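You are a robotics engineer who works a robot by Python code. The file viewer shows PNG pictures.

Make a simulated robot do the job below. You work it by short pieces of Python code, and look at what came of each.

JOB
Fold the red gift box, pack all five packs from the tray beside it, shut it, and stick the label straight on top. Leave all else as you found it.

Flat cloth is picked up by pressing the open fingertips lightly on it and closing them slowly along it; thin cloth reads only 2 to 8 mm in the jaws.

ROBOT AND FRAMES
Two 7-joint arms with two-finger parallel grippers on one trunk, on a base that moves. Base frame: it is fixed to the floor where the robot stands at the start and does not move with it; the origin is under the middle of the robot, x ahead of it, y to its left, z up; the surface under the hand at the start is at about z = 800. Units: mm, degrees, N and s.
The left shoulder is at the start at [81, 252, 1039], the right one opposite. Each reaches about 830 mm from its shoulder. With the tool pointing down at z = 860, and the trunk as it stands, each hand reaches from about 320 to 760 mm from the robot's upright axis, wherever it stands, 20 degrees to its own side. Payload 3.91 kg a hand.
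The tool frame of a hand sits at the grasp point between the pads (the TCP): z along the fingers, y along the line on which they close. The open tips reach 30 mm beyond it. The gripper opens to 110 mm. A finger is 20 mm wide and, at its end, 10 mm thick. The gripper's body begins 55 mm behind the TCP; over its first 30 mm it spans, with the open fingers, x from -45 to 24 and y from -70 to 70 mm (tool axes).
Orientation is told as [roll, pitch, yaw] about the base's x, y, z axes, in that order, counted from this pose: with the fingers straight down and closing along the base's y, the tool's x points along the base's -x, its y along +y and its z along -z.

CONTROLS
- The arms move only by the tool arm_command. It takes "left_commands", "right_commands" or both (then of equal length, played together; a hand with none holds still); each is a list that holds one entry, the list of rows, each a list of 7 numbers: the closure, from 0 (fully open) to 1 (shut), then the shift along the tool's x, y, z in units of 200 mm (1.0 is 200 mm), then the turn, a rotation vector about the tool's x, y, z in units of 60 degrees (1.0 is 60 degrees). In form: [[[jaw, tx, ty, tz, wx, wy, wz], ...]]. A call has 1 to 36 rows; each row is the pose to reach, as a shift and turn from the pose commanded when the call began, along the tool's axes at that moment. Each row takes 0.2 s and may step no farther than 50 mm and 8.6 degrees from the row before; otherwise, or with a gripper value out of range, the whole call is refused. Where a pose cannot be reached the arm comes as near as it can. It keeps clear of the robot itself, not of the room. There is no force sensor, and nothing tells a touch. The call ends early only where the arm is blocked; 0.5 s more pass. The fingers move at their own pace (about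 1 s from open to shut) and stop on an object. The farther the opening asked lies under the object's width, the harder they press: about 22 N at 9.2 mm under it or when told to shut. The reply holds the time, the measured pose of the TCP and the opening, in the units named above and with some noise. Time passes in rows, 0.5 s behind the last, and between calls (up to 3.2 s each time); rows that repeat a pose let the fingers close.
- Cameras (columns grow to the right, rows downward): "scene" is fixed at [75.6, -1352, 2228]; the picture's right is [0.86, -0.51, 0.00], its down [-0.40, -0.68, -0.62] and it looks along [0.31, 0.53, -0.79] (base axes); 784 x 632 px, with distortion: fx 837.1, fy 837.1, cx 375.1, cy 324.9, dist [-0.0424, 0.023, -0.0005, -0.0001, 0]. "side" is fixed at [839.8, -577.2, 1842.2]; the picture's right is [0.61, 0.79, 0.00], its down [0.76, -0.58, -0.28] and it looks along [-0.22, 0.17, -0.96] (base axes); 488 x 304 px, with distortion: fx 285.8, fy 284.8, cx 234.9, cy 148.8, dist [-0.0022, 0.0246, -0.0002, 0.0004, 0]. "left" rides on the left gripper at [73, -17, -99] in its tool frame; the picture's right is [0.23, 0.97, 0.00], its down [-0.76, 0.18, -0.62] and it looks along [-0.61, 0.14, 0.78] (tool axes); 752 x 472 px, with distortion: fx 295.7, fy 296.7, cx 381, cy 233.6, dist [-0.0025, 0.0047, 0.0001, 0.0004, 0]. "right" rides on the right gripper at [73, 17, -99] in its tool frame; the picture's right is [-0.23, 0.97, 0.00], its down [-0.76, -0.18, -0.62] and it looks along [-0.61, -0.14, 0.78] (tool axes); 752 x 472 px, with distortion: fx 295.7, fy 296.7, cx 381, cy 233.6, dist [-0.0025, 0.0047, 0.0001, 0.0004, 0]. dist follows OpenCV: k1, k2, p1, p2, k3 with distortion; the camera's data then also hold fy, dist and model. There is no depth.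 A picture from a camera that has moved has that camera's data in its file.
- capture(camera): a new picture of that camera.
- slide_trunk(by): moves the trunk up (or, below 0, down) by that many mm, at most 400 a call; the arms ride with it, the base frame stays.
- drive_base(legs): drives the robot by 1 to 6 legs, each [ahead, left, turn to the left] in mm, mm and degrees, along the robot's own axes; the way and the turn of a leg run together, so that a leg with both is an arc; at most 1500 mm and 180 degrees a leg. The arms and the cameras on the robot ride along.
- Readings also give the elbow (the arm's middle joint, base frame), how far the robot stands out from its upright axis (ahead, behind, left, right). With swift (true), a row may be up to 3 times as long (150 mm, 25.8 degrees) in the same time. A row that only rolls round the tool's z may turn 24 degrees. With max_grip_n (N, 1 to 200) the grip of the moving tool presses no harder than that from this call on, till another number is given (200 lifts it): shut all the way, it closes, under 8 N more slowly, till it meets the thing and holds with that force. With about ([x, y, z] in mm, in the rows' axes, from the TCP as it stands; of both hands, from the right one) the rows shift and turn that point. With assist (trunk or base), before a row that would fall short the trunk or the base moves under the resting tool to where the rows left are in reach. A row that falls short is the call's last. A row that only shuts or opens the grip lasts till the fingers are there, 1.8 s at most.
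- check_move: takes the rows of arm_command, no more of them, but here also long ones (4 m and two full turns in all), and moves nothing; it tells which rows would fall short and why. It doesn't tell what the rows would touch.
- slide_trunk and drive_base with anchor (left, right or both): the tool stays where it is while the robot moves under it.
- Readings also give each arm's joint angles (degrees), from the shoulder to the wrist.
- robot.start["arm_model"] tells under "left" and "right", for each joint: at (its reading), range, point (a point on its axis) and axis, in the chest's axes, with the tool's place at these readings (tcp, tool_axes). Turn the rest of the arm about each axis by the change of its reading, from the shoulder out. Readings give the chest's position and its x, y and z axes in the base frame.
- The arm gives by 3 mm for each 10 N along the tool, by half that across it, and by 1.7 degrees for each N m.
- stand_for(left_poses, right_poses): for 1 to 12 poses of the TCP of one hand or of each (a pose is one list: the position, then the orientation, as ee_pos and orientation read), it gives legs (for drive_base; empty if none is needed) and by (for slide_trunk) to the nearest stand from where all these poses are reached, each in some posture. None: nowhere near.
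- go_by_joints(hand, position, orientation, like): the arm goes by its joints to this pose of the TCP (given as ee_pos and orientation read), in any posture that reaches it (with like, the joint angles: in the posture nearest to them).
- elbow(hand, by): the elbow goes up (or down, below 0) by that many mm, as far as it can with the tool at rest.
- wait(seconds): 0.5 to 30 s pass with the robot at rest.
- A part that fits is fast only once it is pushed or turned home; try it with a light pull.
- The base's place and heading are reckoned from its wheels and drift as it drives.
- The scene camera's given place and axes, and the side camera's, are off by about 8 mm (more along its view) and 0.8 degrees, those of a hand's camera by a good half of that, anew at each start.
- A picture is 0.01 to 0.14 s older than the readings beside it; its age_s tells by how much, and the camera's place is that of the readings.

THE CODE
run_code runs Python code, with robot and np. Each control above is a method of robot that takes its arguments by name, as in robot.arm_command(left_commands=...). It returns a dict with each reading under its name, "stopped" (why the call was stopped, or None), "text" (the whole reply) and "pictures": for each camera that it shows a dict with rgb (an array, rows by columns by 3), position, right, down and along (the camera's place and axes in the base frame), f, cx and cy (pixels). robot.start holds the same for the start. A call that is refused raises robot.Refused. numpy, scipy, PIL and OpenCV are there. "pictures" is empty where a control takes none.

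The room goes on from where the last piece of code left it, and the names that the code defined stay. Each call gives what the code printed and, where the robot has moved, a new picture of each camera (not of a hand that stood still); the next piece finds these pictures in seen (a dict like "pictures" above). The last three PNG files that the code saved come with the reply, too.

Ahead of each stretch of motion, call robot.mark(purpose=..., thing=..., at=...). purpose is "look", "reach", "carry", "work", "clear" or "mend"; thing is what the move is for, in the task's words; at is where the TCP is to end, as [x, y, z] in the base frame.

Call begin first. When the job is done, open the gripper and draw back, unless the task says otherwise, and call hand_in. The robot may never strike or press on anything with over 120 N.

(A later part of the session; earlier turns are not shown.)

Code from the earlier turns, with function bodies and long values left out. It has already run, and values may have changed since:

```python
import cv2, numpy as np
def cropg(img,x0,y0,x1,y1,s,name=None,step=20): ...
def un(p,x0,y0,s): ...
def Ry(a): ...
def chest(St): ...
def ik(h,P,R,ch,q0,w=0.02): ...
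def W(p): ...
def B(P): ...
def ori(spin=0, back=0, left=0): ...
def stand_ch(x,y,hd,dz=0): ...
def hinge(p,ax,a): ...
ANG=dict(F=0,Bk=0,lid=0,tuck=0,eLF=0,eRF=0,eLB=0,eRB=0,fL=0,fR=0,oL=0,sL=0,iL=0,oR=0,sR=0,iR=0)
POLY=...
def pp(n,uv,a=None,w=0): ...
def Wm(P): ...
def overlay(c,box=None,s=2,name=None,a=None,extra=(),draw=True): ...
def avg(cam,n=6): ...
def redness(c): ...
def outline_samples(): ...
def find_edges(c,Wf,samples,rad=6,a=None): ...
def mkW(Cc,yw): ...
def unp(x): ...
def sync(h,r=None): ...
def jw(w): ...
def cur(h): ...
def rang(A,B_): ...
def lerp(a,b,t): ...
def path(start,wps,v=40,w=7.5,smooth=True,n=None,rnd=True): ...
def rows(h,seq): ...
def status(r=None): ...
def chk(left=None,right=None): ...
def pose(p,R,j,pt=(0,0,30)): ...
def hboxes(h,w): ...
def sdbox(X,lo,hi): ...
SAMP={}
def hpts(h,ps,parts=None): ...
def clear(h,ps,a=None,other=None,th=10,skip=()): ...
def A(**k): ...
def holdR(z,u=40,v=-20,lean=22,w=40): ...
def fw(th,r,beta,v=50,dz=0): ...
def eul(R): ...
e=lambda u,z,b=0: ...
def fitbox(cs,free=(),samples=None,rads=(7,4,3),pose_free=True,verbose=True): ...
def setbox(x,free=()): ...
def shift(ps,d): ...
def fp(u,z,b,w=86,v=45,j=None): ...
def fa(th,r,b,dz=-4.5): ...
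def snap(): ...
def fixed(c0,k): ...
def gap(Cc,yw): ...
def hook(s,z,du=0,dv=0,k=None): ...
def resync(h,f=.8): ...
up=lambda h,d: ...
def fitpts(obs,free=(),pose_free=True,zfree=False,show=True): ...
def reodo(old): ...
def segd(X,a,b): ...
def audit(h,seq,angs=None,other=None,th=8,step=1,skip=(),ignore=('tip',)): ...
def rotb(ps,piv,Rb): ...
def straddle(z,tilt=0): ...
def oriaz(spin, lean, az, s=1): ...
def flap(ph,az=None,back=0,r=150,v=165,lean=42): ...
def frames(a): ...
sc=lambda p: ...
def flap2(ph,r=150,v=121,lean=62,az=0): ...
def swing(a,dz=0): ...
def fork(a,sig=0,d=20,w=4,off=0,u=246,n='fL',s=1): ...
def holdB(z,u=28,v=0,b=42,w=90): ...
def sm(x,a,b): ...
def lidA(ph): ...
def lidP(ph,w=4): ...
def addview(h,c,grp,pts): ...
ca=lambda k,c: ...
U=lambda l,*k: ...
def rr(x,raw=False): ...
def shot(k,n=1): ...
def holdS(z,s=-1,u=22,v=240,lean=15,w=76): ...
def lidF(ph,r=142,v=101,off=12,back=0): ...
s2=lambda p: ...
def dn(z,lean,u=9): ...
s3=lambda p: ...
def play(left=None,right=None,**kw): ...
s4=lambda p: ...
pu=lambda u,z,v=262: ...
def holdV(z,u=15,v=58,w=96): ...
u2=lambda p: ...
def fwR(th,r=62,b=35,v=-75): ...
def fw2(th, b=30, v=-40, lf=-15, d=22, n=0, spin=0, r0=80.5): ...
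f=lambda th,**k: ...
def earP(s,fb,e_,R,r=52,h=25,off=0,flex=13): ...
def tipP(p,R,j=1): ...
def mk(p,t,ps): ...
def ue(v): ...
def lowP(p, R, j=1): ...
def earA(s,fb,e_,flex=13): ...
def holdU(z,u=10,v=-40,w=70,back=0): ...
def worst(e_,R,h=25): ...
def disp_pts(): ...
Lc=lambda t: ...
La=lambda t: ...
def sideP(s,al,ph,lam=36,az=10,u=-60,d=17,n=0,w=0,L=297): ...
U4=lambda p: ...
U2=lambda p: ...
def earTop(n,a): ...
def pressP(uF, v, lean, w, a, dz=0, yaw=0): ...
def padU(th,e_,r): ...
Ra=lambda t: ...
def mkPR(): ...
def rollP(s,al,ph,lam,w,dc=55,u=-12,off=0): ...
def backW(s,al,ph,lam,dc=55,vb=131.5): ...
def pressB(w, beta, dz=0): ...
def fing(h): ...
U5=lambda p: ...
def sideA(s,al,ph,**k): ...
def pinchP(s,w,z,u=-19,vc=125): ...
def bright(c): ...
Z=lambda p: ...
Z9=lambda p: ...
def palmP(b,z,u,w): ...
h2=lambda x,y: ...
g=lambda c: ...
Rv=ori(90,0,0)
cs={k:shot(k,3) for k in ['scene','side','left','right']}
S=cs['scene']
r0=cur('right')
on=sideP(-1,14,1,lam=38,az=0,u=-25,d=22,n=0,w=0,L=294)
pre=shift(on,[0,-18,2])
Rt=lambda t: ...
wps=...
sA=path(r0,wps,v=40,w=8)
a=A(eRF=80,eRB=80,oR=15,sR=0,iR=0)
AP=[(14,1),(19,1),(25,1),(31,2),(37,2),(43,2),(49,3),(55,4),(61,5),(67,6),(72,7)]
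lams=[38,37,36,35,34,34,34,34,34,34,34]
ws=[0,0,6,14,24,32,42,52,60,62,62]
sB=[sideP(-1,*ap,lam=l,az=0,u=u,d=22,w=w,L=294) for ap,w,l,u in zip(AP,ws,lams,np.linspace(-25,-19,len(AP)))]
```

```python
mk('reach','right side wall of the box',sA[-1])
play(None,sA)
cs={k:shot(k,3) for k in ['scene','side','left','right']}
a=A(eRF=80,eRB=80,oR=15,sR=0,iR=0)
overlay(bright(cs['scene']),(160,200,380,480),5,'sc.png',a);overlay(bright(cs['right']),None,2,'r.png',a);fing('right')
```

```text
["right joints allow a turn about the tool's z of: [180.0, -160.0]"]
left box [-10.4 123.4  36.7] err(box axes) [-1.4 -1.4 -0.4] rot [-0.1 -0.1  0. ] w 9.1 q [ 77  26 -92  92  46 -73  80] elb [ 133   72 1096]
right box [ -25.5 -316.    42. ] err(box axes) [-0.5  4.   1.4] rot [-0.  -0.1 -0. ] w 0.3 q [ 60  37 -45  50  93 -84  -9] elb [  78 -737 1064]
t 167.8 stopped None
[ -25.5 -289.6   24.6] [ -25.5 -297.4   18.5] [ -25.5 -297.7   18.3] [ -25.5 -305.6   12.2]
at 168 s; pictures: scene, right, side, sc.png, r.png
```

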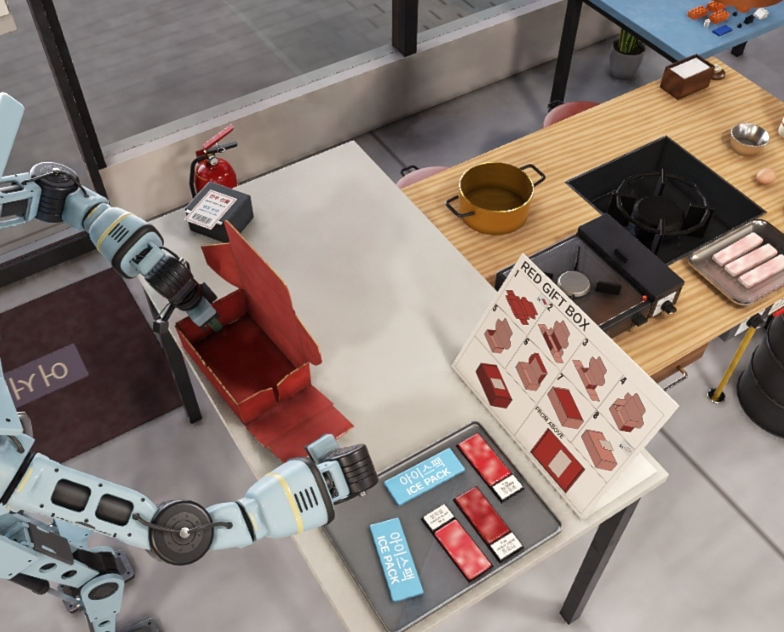

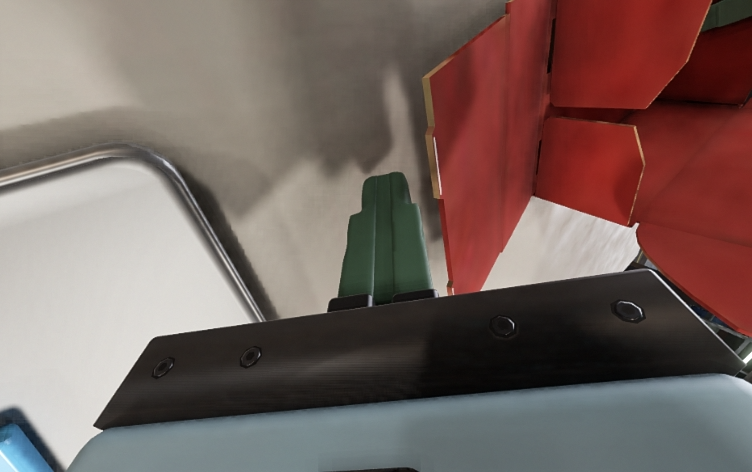

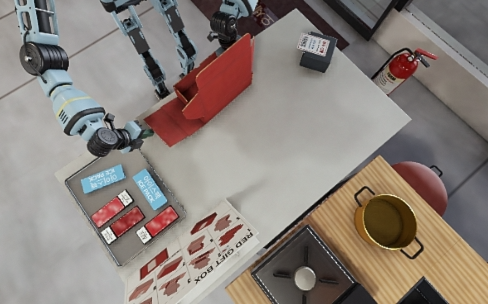

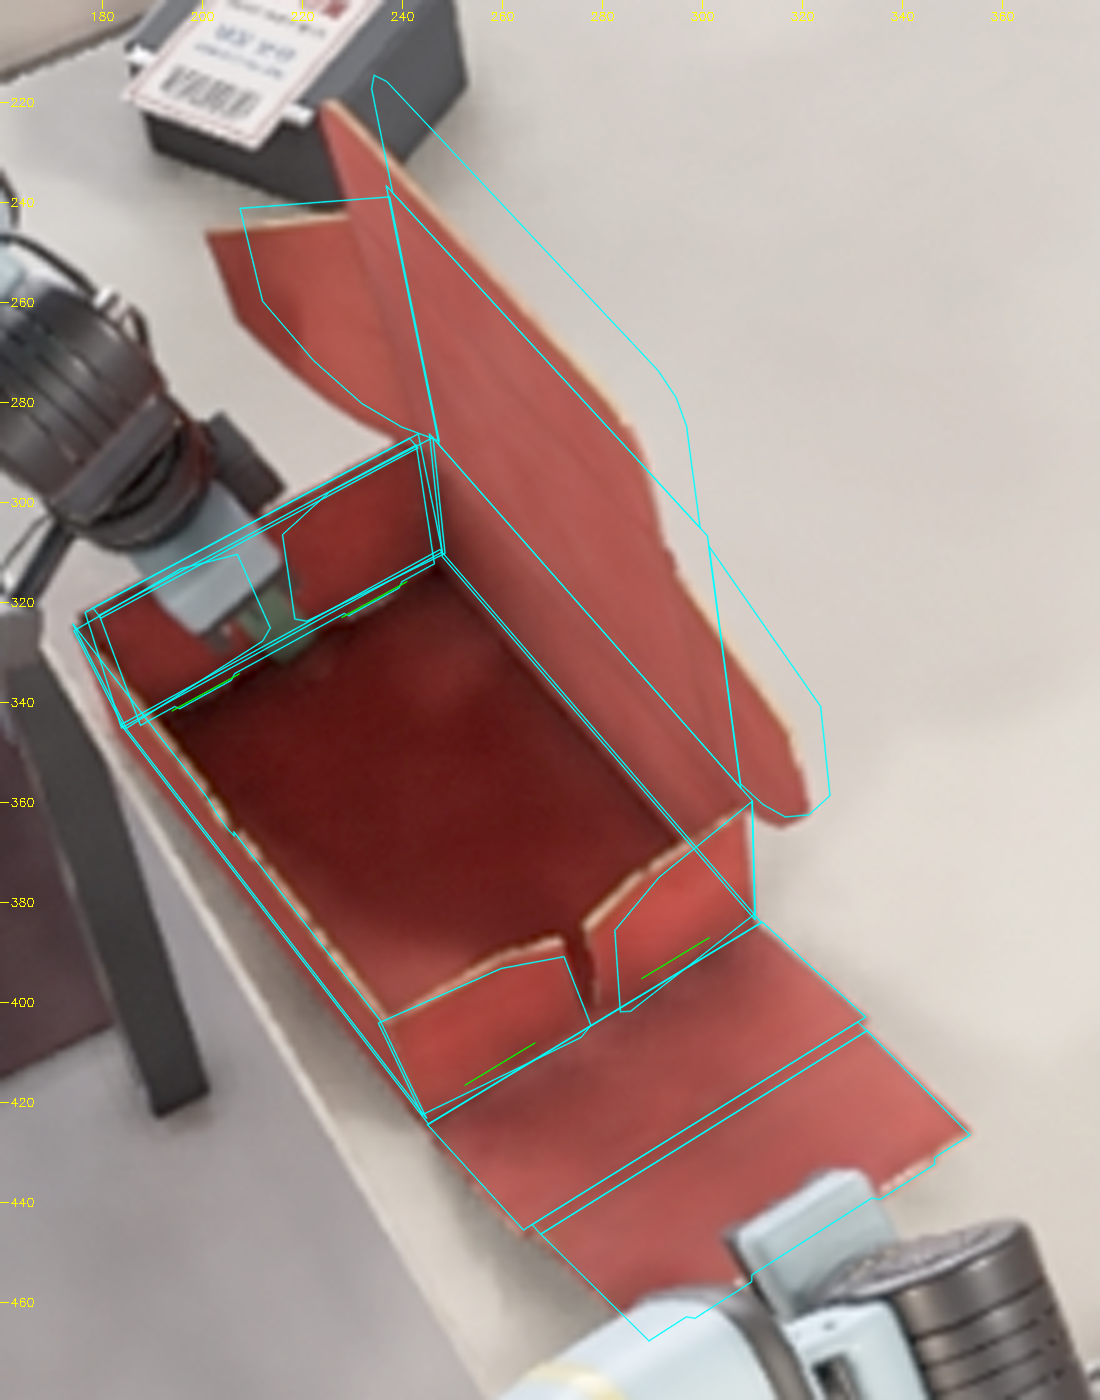

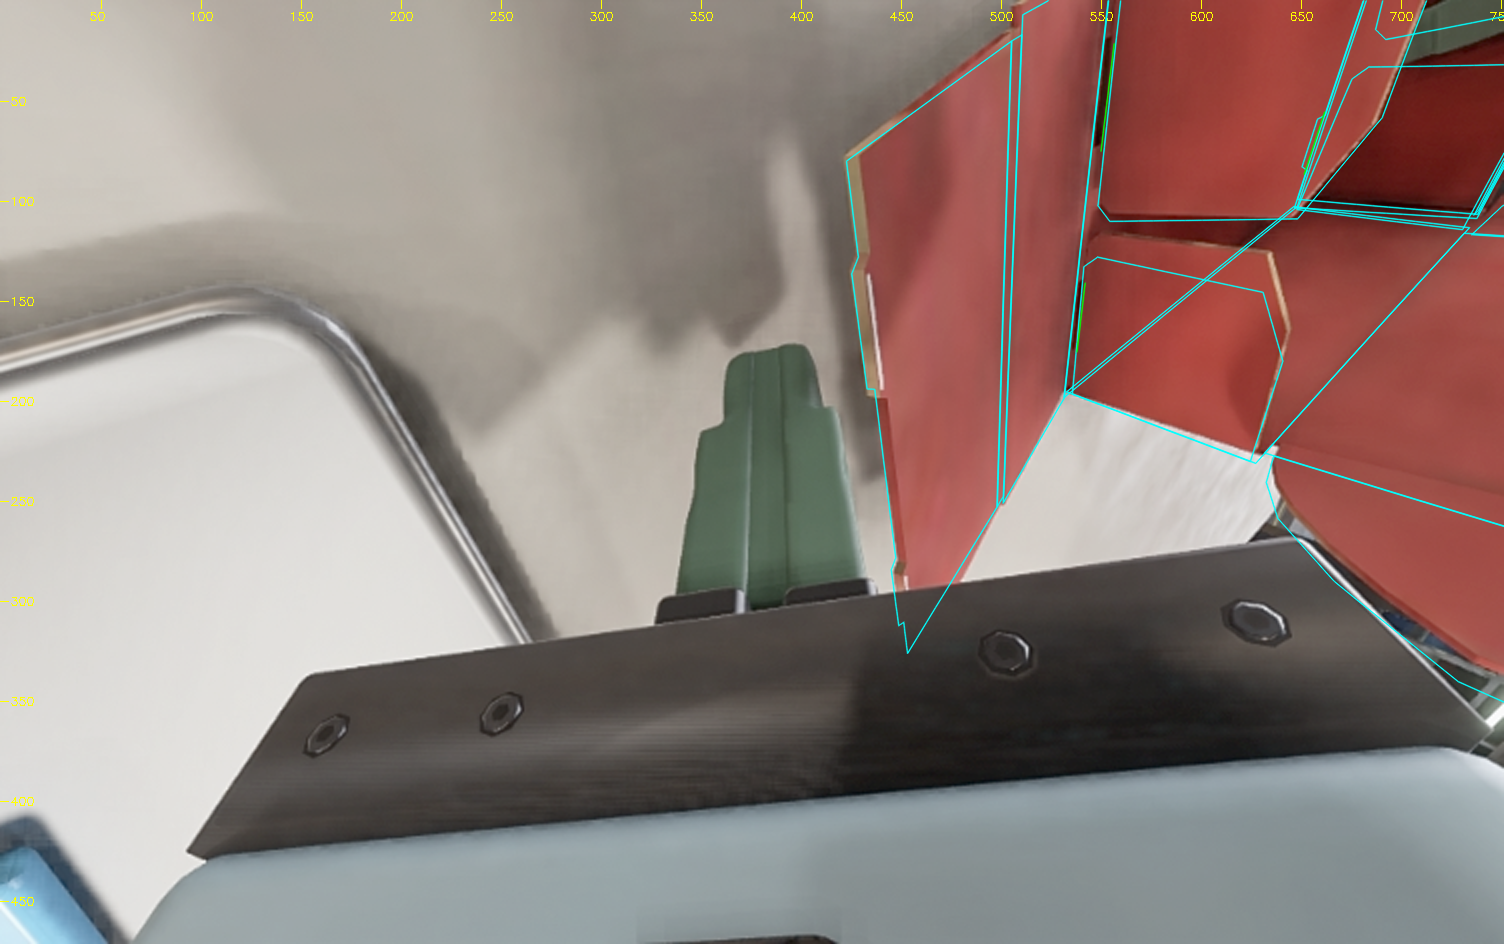

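```python
l0=cur('left')
mk('work','left wall of the box: ease the pinch so the back wall settles',l0)
play([(l0[0],l0[1],jw(14))],None)
cs={k:shot(k,3) for k in ['scene','side','left','right']}
a=A(eRF=86,eRB=86,oR=15,sR=0,iR=0)
overlay(bright(cs['scene']),(160,200,380,480),5,'sc.png',a);overlay(bright(cs['right']),(400,0,752,360),4,'r.png',a)
```

```text
["left joints allow a turn about the tool's z of: [280.0, -150.0]"]
left box [-11.  123.8  36.2] err(box axes) [-2.  -1.  -0.9] rot [-0.1  0.1  0. ] w 14.2 q [ 77  26 -92  92  46 -73  80] elb [ 135   72 1100]
right box [ -25.6 -316.2   41.9] err(box axes) [-0.6  3.8  1.3] rot [-0.  -0.1 -0. ] w 0.3 q [ 60  37 -45  50  93 -84  -9] elb [  78 -737 1067]
t 168.3 stopped None
at 168 s; pictures: scene, left, side, sc.png, r.png
```

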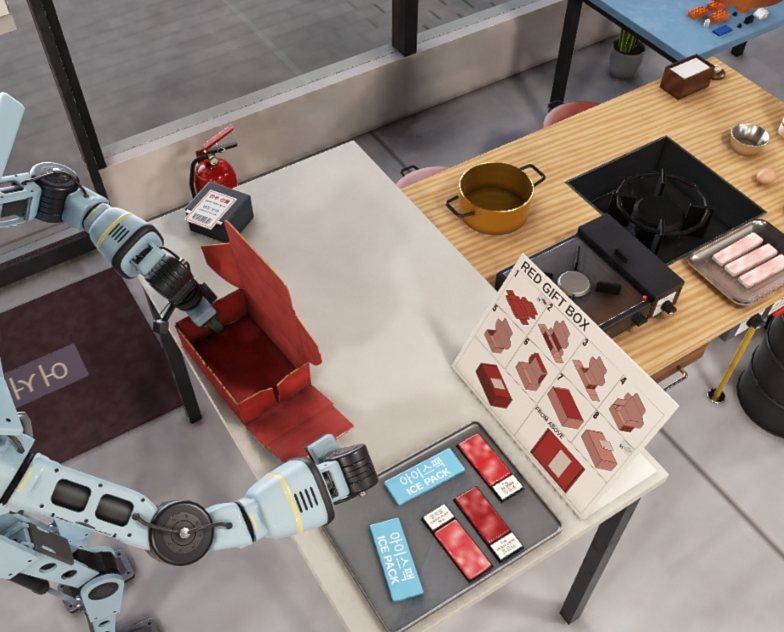

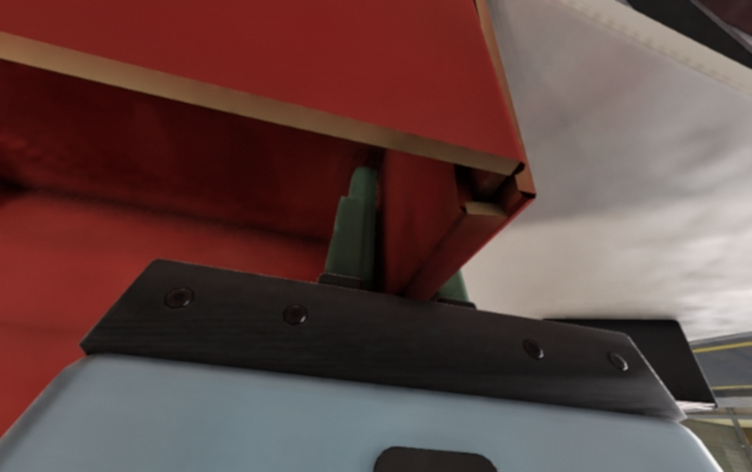

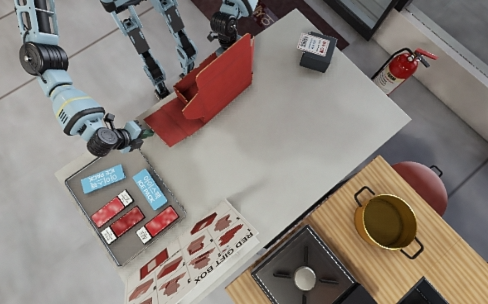

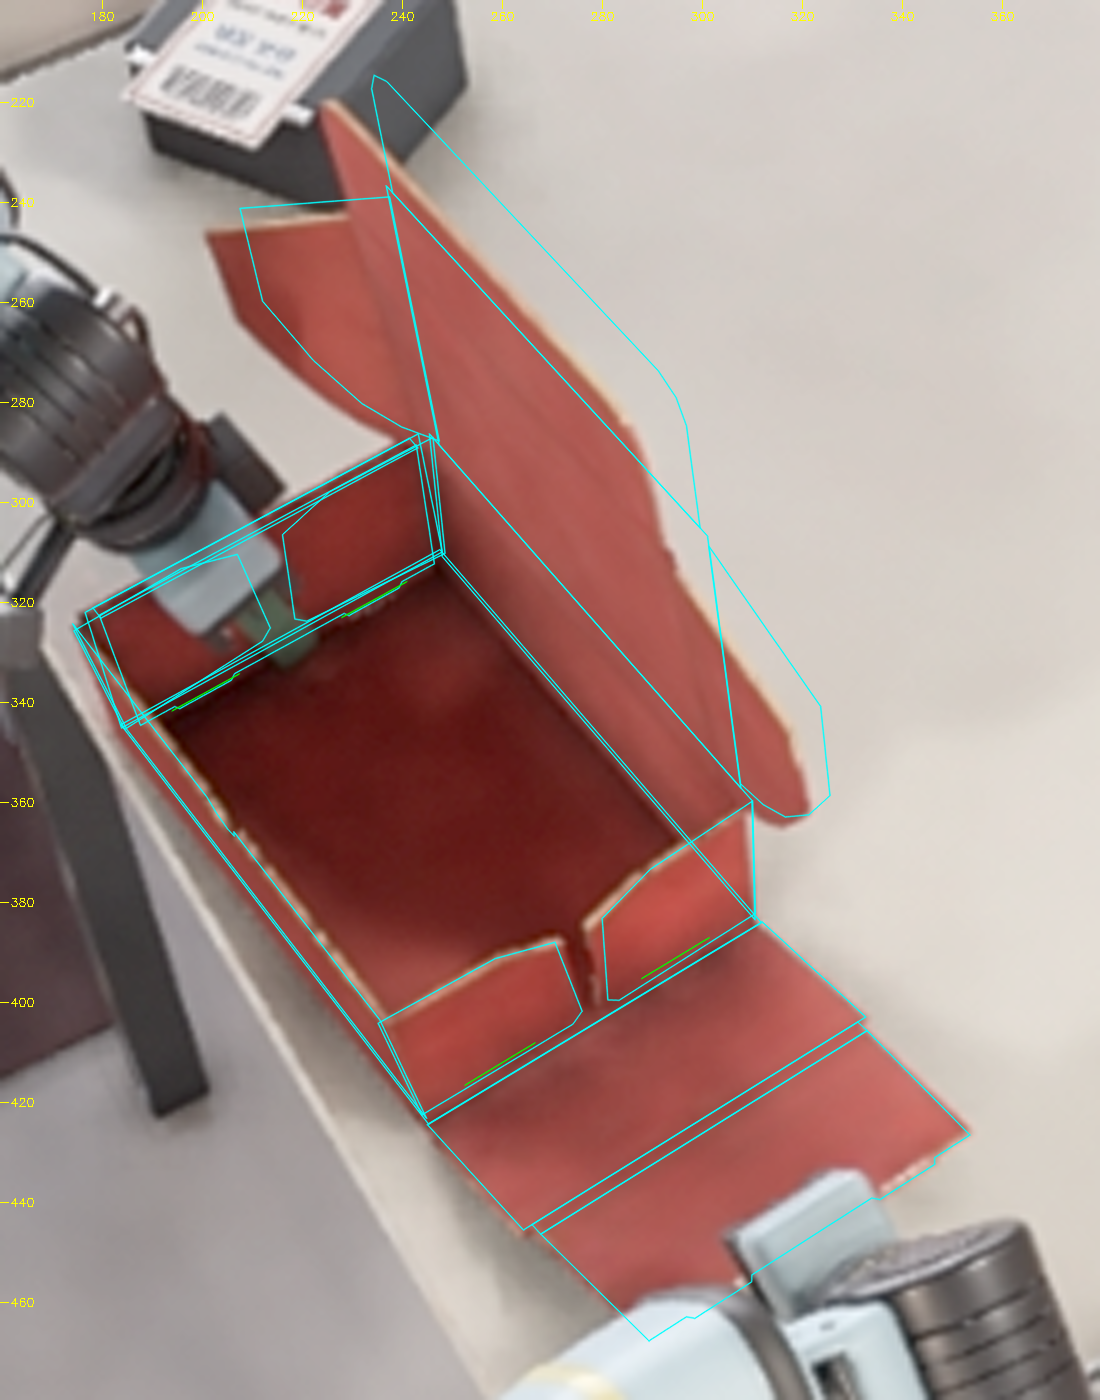

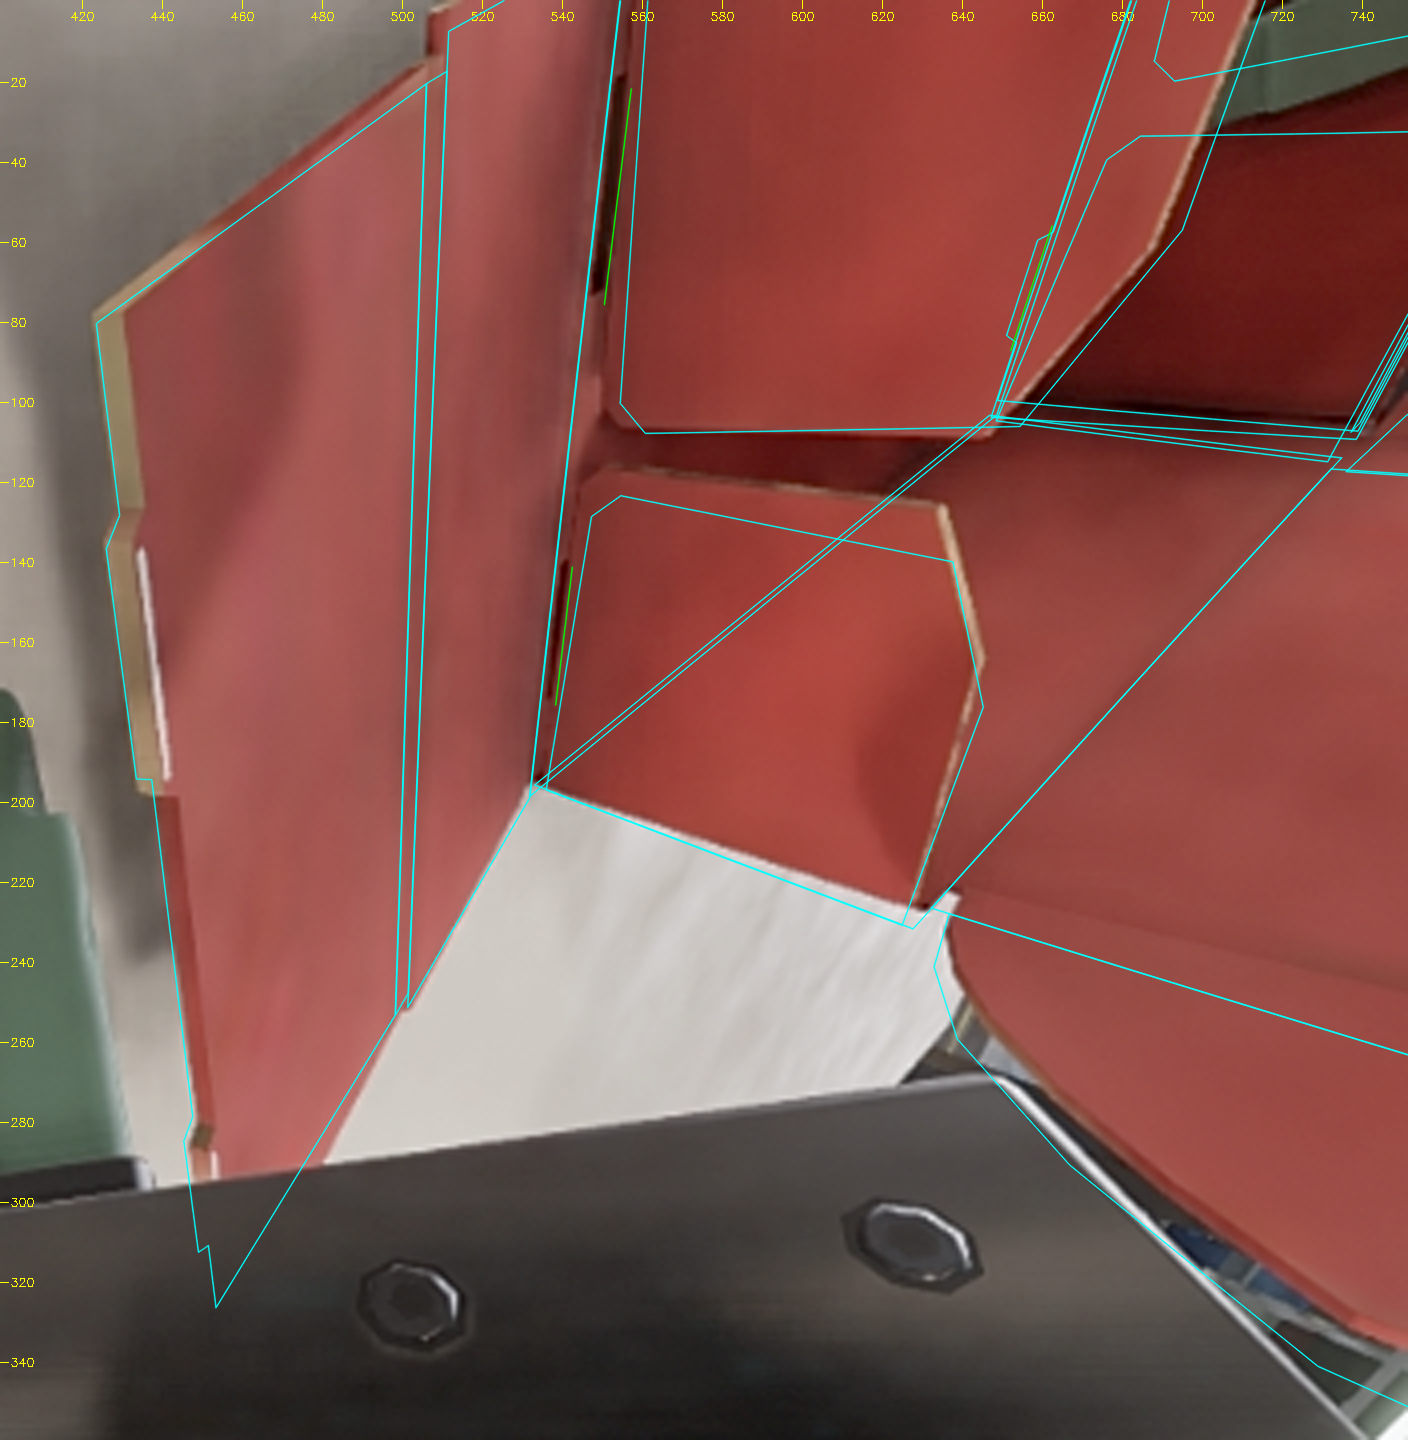

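```python
S,L,Rr_=cs['scene'],cs['left'],cs['right']
U5=lambda p:un(p,160,200,5);Z=lambda p:un(p,400,0,4)
ANG.update(F=89,Bk=89,lid=8,eRF=86,eRB=86,oR=15,tuck=-5)
obs=[(S,'lid',(320,117,0),U5((348,217))),(S,'fL',(288,188,0),U5((206,234))),(S,'lid',(320,-117,-1.5),U5((672,556))),(S,'tuck',(389,107,0),U5((322,106))),(S,'tuck',(389,-107,0),U5((636,440))),
(S,'fR',(288,-188,-1.5),U5((790,733))),(S,'fR',(232,-188,-1.5),U5((808,795))),(S,'F',(-162,-125,-1.5),U5((387,1019))),(S,'eRF',(-144,-201.5,-1.5),U5((561,940))),(S,'eRB',(144,-201.5,-1.5),U5((586,926))),(S,'iR',(75,-294,0),U5((973,1132))),
(Rr_,'iR',(-75,-294,0),Z((125,318))),(Rr_,'iR',(-75,-294,-3),Z((93,313))),(Rr_,'oR',(82,-128.5,0),Z((528,787))),(Rr_,'oR',(82,-208.5,0),Z((412,1008))),(Rr_,'oR',(-82,-208.5,0),Z((430,10))),
(Rr_,'eRB',(144,-201.5,-1.5),Z((943,506))),(Rr_,'eRB',(156,-177,-1.5),Z((982,660))),(Rr_,'Bk',(161,-125,-3),Z((925,912))),(Rr_,'eRF',(-144,-201.5,-1.5),Z((990,436))),(Rr_,'eRF',(-156,-177,-1.5),Z((1153,248))),(Rr_,'lid',(161,-117,0),Z((960,895))),(Rr_,'fR',(178,-151,-1.5),Z((960,980))),
(L,'F',(-162,125,0),np.array([514,176.5])),(L,'oL',(-82,208.5,-3),np.array([535.5,194]))]
fr=('F','Bk','lid','tuck','eRF','eRB','oR','fR','fL')
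x=fitpts(obs,fr);setbox(x,fr)
overlay(bright(S),(160,200,380,480),5,'sc.png');overlay(bright(Rr_),(400,0,752,360),4,'r.png')
print(pp('fR',POLY['fR'],None,0).round(1))
from scipy.spatial import cKDTree
for al in range(50,92,4):
    for ph in (3,8,15,25):
        a=sideA(-1,al,ph);X=np.concatenate([pp(n,SAMP[n],a,-1.5) for n in('oR','sR','iR')]);Y=np.concatenate([pp(n,SAMP[n],a,-1.5) for n in ('fR','lid')])
        print(al,ph,cKDTree(Y).query(X)[0].min().round(1),end=' | ')
    print()
```

```text
shift [-0.8 -0.8  0. ] yaw 6.77 dz 0.0 {'F': 86.9, 'Bk': 90.2, 'lid': 4.1, 'tuck': 0.6, 'eRF': 89.8, 'eRB': 91.9, 'oR': 16.2, 'fR': 0.1, 'fL': 37.9} res [3.4 0.4 0.8 0.9 5.8 2.2 5.  1.  1.  1.1 2.  1.3 0.2 1.4 0.2 5.1 0.9 0.8
 1.5 0.1 1.5 3.9 6.  1.1 0.3]
[[  80.  -117.    81.4]
 [  79.6 -134.    85.4]
 [  78.8 -151.    95.4]
 [  77.1 -170.   117.3]
 [  74.7 -188.   149.2]
 [  70.4 -188.   205. ]
 [  68.6 -117.   231. ]]
50 3 43.0 | 50 8 39.8 | 50 15 31.8 | 50 25 17.2 | 
54 3 34.6 | 54 8 30.2 | 54 15 20.5 | 54 25 6.0 | 
58 3 25.7 | 58 8 18.9 | 58 15 9.3 | 58 25 1.0 | 
62 3 14.6 | 62 8 7.7 | 62 15 1.4 | 62 25 1.4 | 
66 3 3.5 | 66 8 1.3 | 66 15 1.5 | 66 25 1.9 | 
70 3 1.5 | 70 8 1.1 | 70 15 1.3 | 70 25 1.6 | 
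74 3 1.2 | 74 8 1.0 | 74 15 0.6 | 74 25 1.2 | 
78 3 0.7 | 78 8 1.5 | 78 15 0.8 | 78 25 0.7 | 
82 3 1.0 | 82 8 2.4 | 82 15 1.0 | 82 25 0.6 | 
86 3 1.8 | 86 8 1.3 | 86 15 1.1 | 86 25 0.9 | 
90 3 1.9 | 90 8 0.5 | 90 15 1.1 | 90 25 1.5 |
at 168 s; pictures: sc.png, r.png
```

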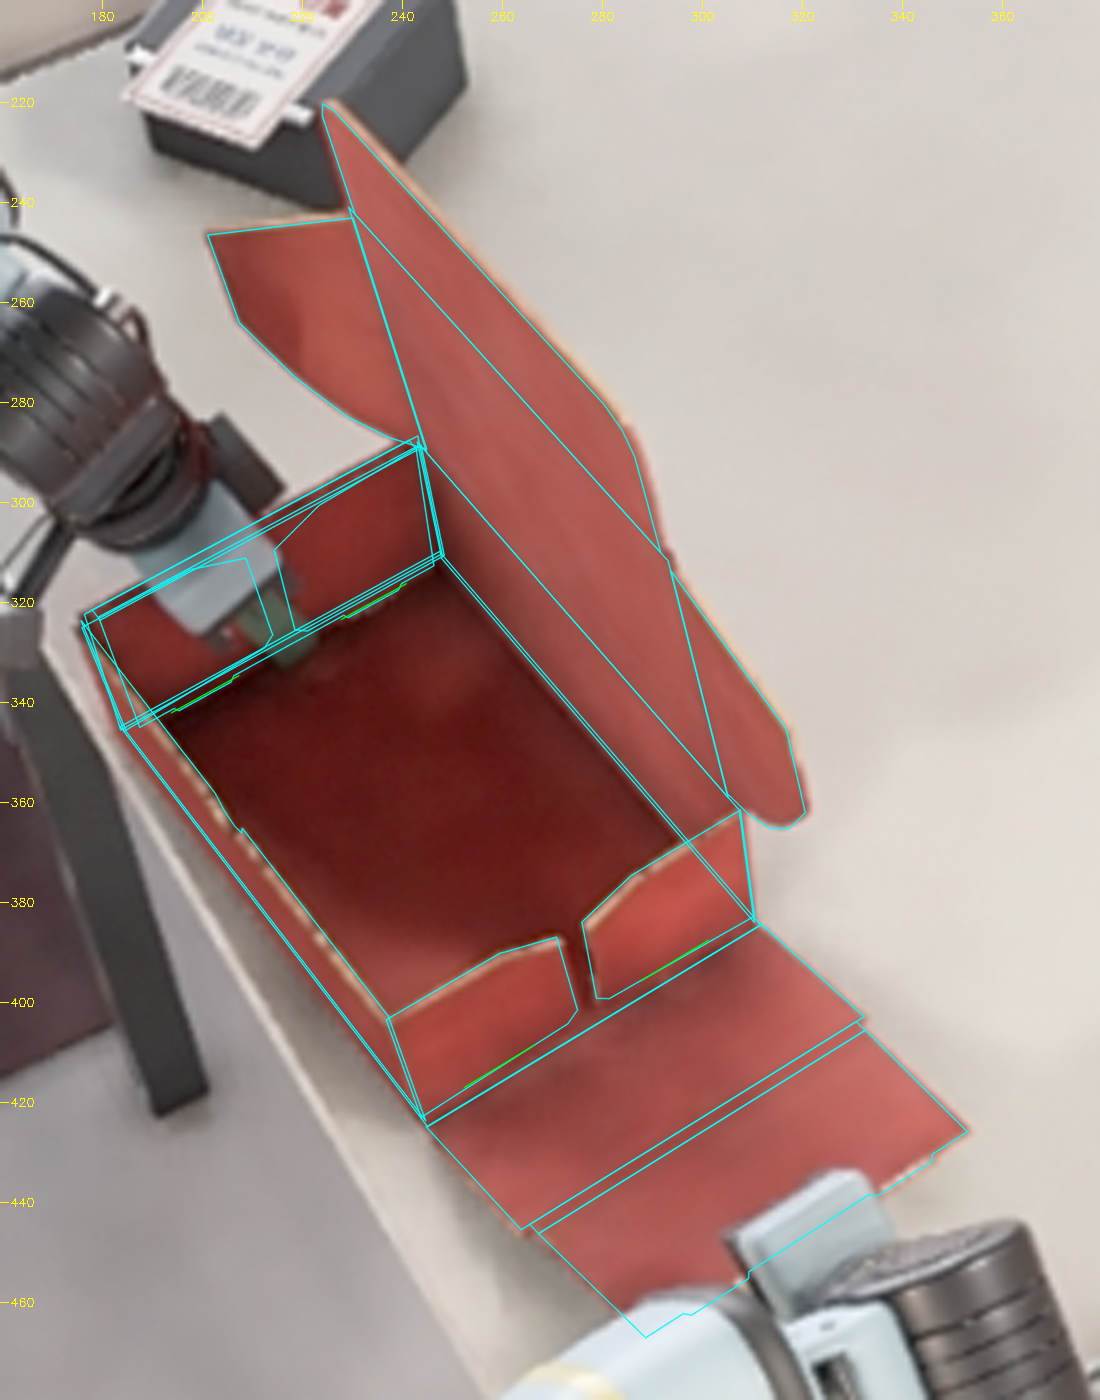

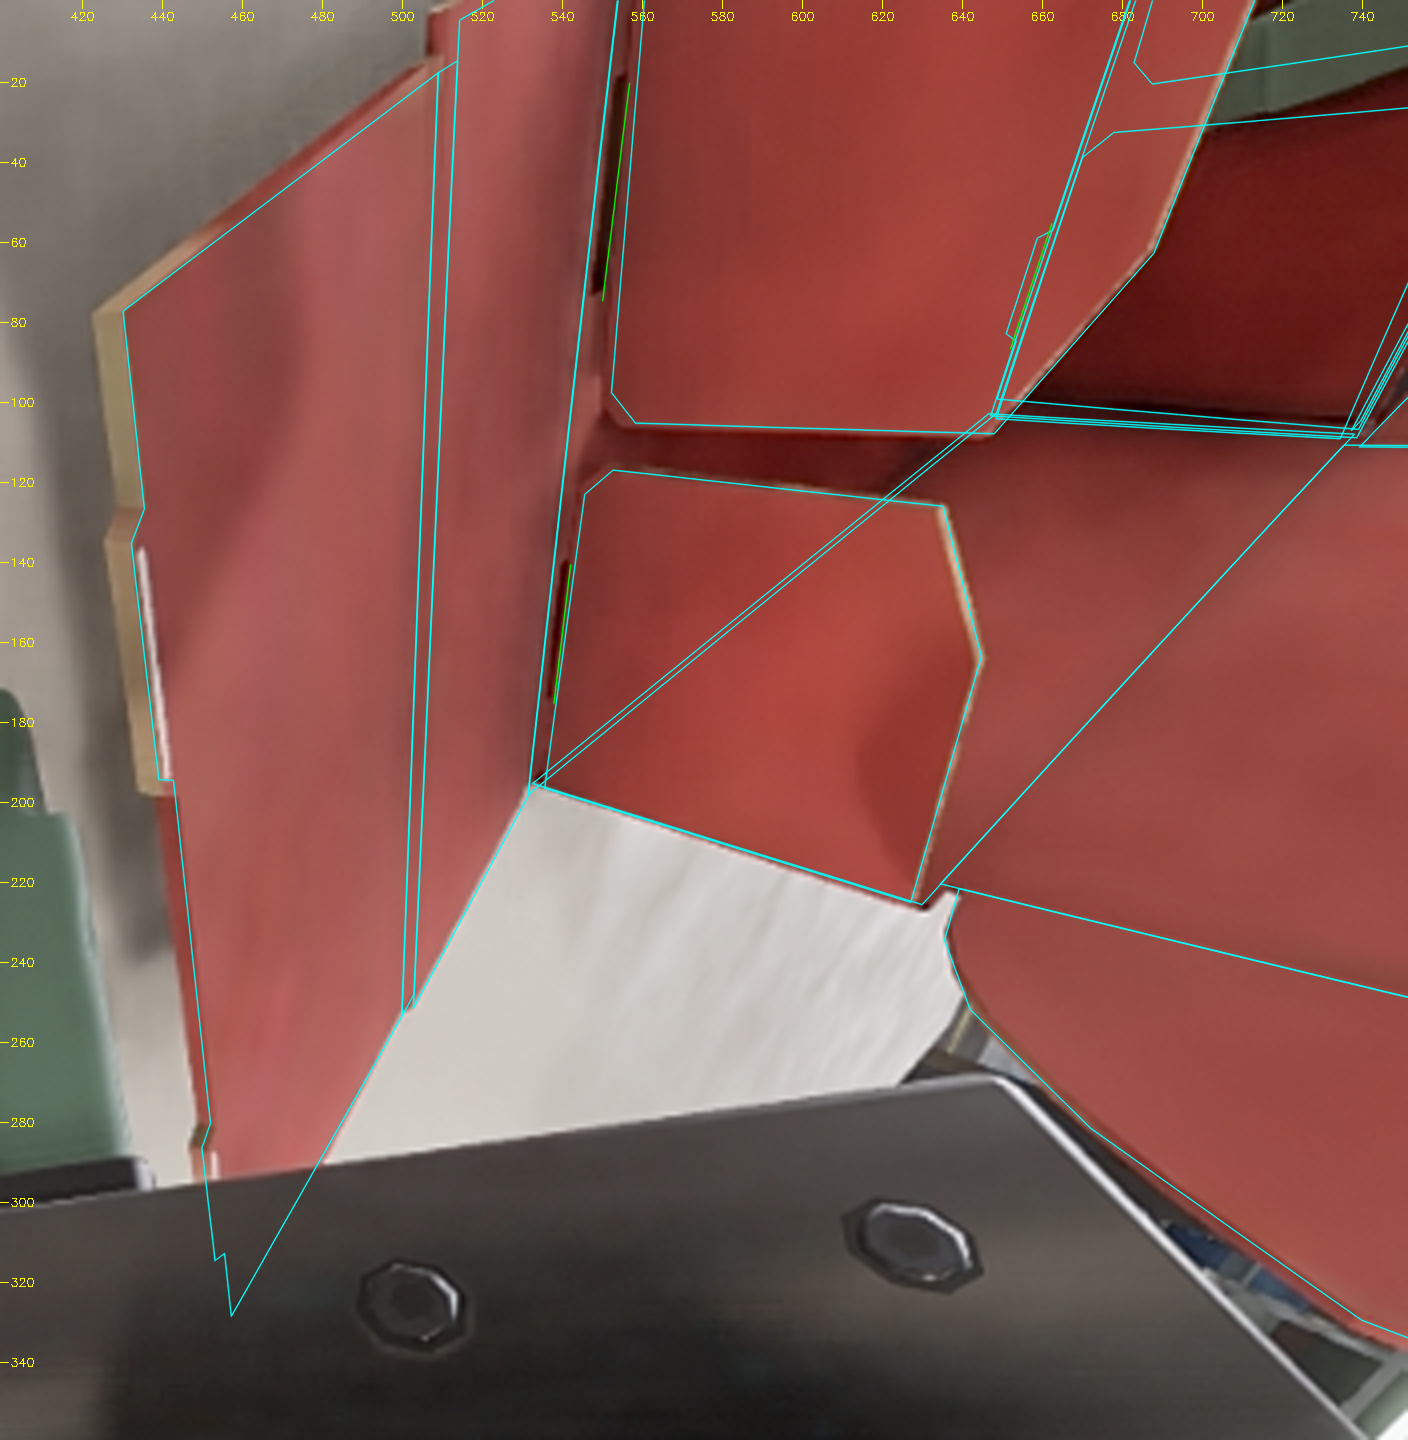

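```python
for uh in (-10,0,10,20):
    for bk in (0,-5):
        p=pose([uh,124.5,4],ori(0,bk,0),jw(9))
        print(uh,bk,{k:v for k,v in clear('left',p,None,None,12).items() if k.endswith(('fL','lid','tuck'))})
print(B(cur('left')[0]+30*cur('left')[1][:,2]))
# pack sizes from the scene picture
S=shot('scene',6);Sd=shot('side',6)
cropg(S['rgb'],310,415,570,632,5,'sc.png');cropg(Sd['rgb'],60,145,200,275,9,'sd.png');0
```

```text
-10 0 {'neck:fL': 4.9, 'wrist:fL': -7.2}
-10 -5 {'wrist:lid': 8.5, 'wrist:tuck': 3.0, 'body:fL': 4.2, 'lump:fL': 3.2, 'neck:fL': -4.1, 'wrist:fL': -17.6}
0 0 {'body:fL': 7.3, 'lump:fL': 5.8, 'neck:fL': -0.4, 'wrist:fL': -12.4}
0 -5 {'wrist:lid': -1.5, 'wrist:tuck': -6.0, 'body:fL': -4.9, 'lump:fL': -1.9, 'neck:fL': -8.1, 'wrist:fL': -23.0}
10 0 {'wrist:lid': 9.1, 'wrist:tuck': 5.9, 'body:fL': -2.4, 'lump:fL': -1.2, 'neck:fL': -6.9, 'wrist:fL': -18.7}
10 -5 {'lump:lid': 7.0, 'neck:lid': 8.0, 'wrist:lid': -11.4, 'wrist:tuck': -14.4, 'body:fL': -12.9, 'lump:fL': -6.8, 'neck:fL': -12.0, 'wrist:fL': -29.5}
20 0 {'lump:lid': 10.1, 'wrist:lid': -0.9, 'wrist:tuck': -3.7, 'body:fL': -11.7, 'lump:fL': -5.8, 'neck:fL': -10.4, 'wrist:fL': -24.4}
20 -5 {'lump:lid': -2.5, 'neck:lid': -1.8, 'wrist:lid': -21.4, 'wrist:tuck': -23.1, 'body:fL': -19.4, 'lump:fL': -10.5, 'neck:fL': -12.3, 'wrist:fL': -35.4}
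[  1.51 125.63   8.76]
at 168 s; pictures: sc.png, sd.png
```

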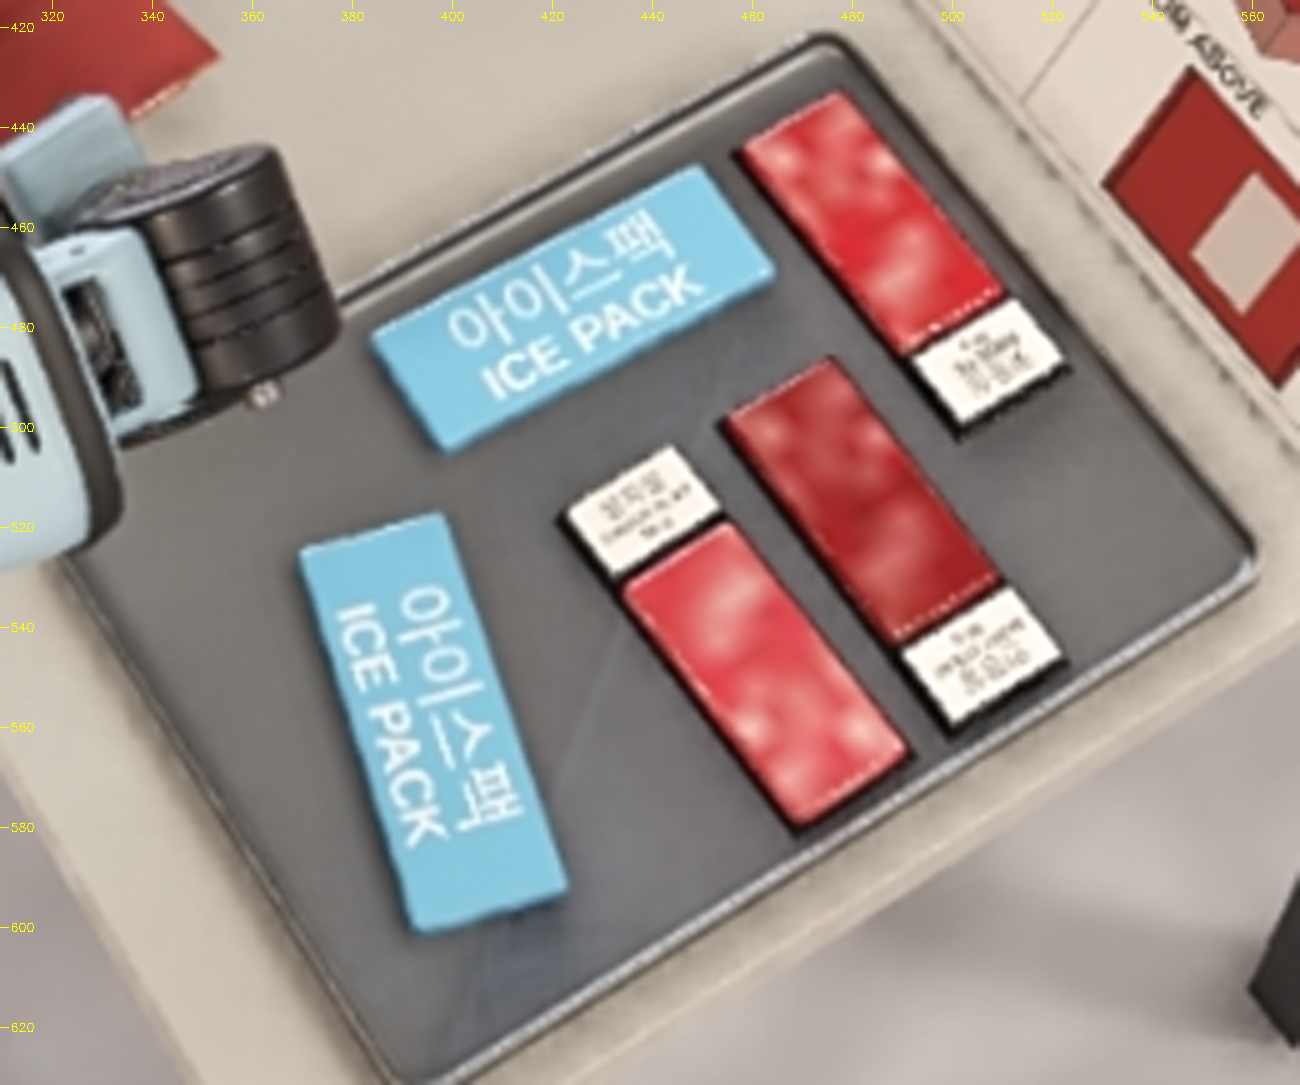

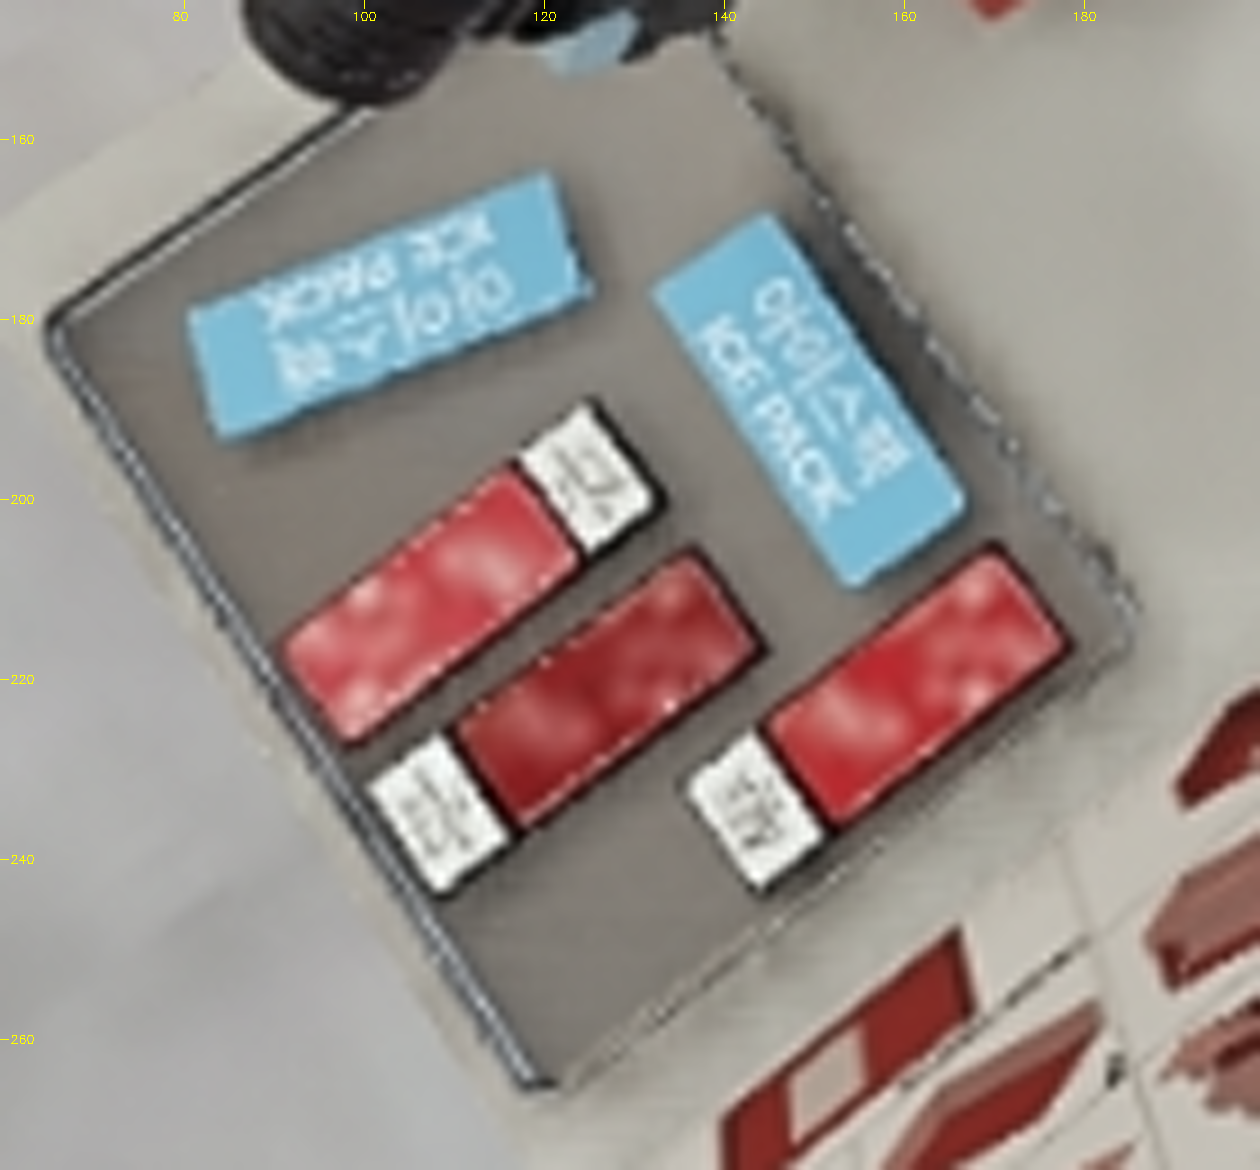

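```python
resync('left',.6)
l0=cur('left');lp=pose([6,124.3,4],ori(0,0,0),jw(4))
sL=[ (lambda p,w:(p[0],p[1],jw(w)))(lerp(l0,lp,t),w) for t,w in [(.2,15),(.5,15),(.8,12),(1,4),(1,4)]]
sL=[shift(p,[0,0,dz]) for p,dz in zip(sL,[1,2,1,0,0])]
print([B(p[0]+30*p[1][:,2]).round(1) for p in sL],[B(p[0]+p[1]@[24,0,-55]).round(1) for p in sL])
mk('work','lid of the box: lean it back while holding the left wall',lp)
play(sL[:4],None)
cs={k:shot(k,3) for k in ['scene','side','left','right']}
overlay(bright(cs['scene']),(160,200,380,480),5,'sc.png');overlay(bright(cs['right']),(400,0,752,360),4,'r.png');0
```

```text
[array([  1.5, 124.9,   8.1]), array([  3.2, 124.6,   7.7]), array([  4.9, 124.4,   5.6]), array([  6. , 124.3,   4. ]), array([  6. , 124.3,   4. ])] [array([-43.9, 124.6,  83.9]), array([-34.4, 124.5,  87.6]), array([-24.7, 124.4,  88.8]), array([-18. , 124.3,  89. ]), array([-18. , 124.3,  89. ])]
["left joints allow a turn about the tool's z of: [230.0, -150.0]"]
left box [  5.5 123.7  32.5] err(box axes) [-0.5 -0.6 -1.5] rot [ 0.1 -0.5 -0.1] w 9.2 q [ 78  21 -88  73  69 -77  61] elb [ 146   41 1106]
right box [ -24.7 -315.2   41.9] err(box axes) [-0.7  4.   1.3] rot [-0.2 -0.   0.1] w 0.3 q [ 60  36 -45  50  93 -84  -9] elb [  84 -737 1064]
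t 169.7 stopped None
at 170 s; pictures: scene, left, side, sc.png, r.png
```

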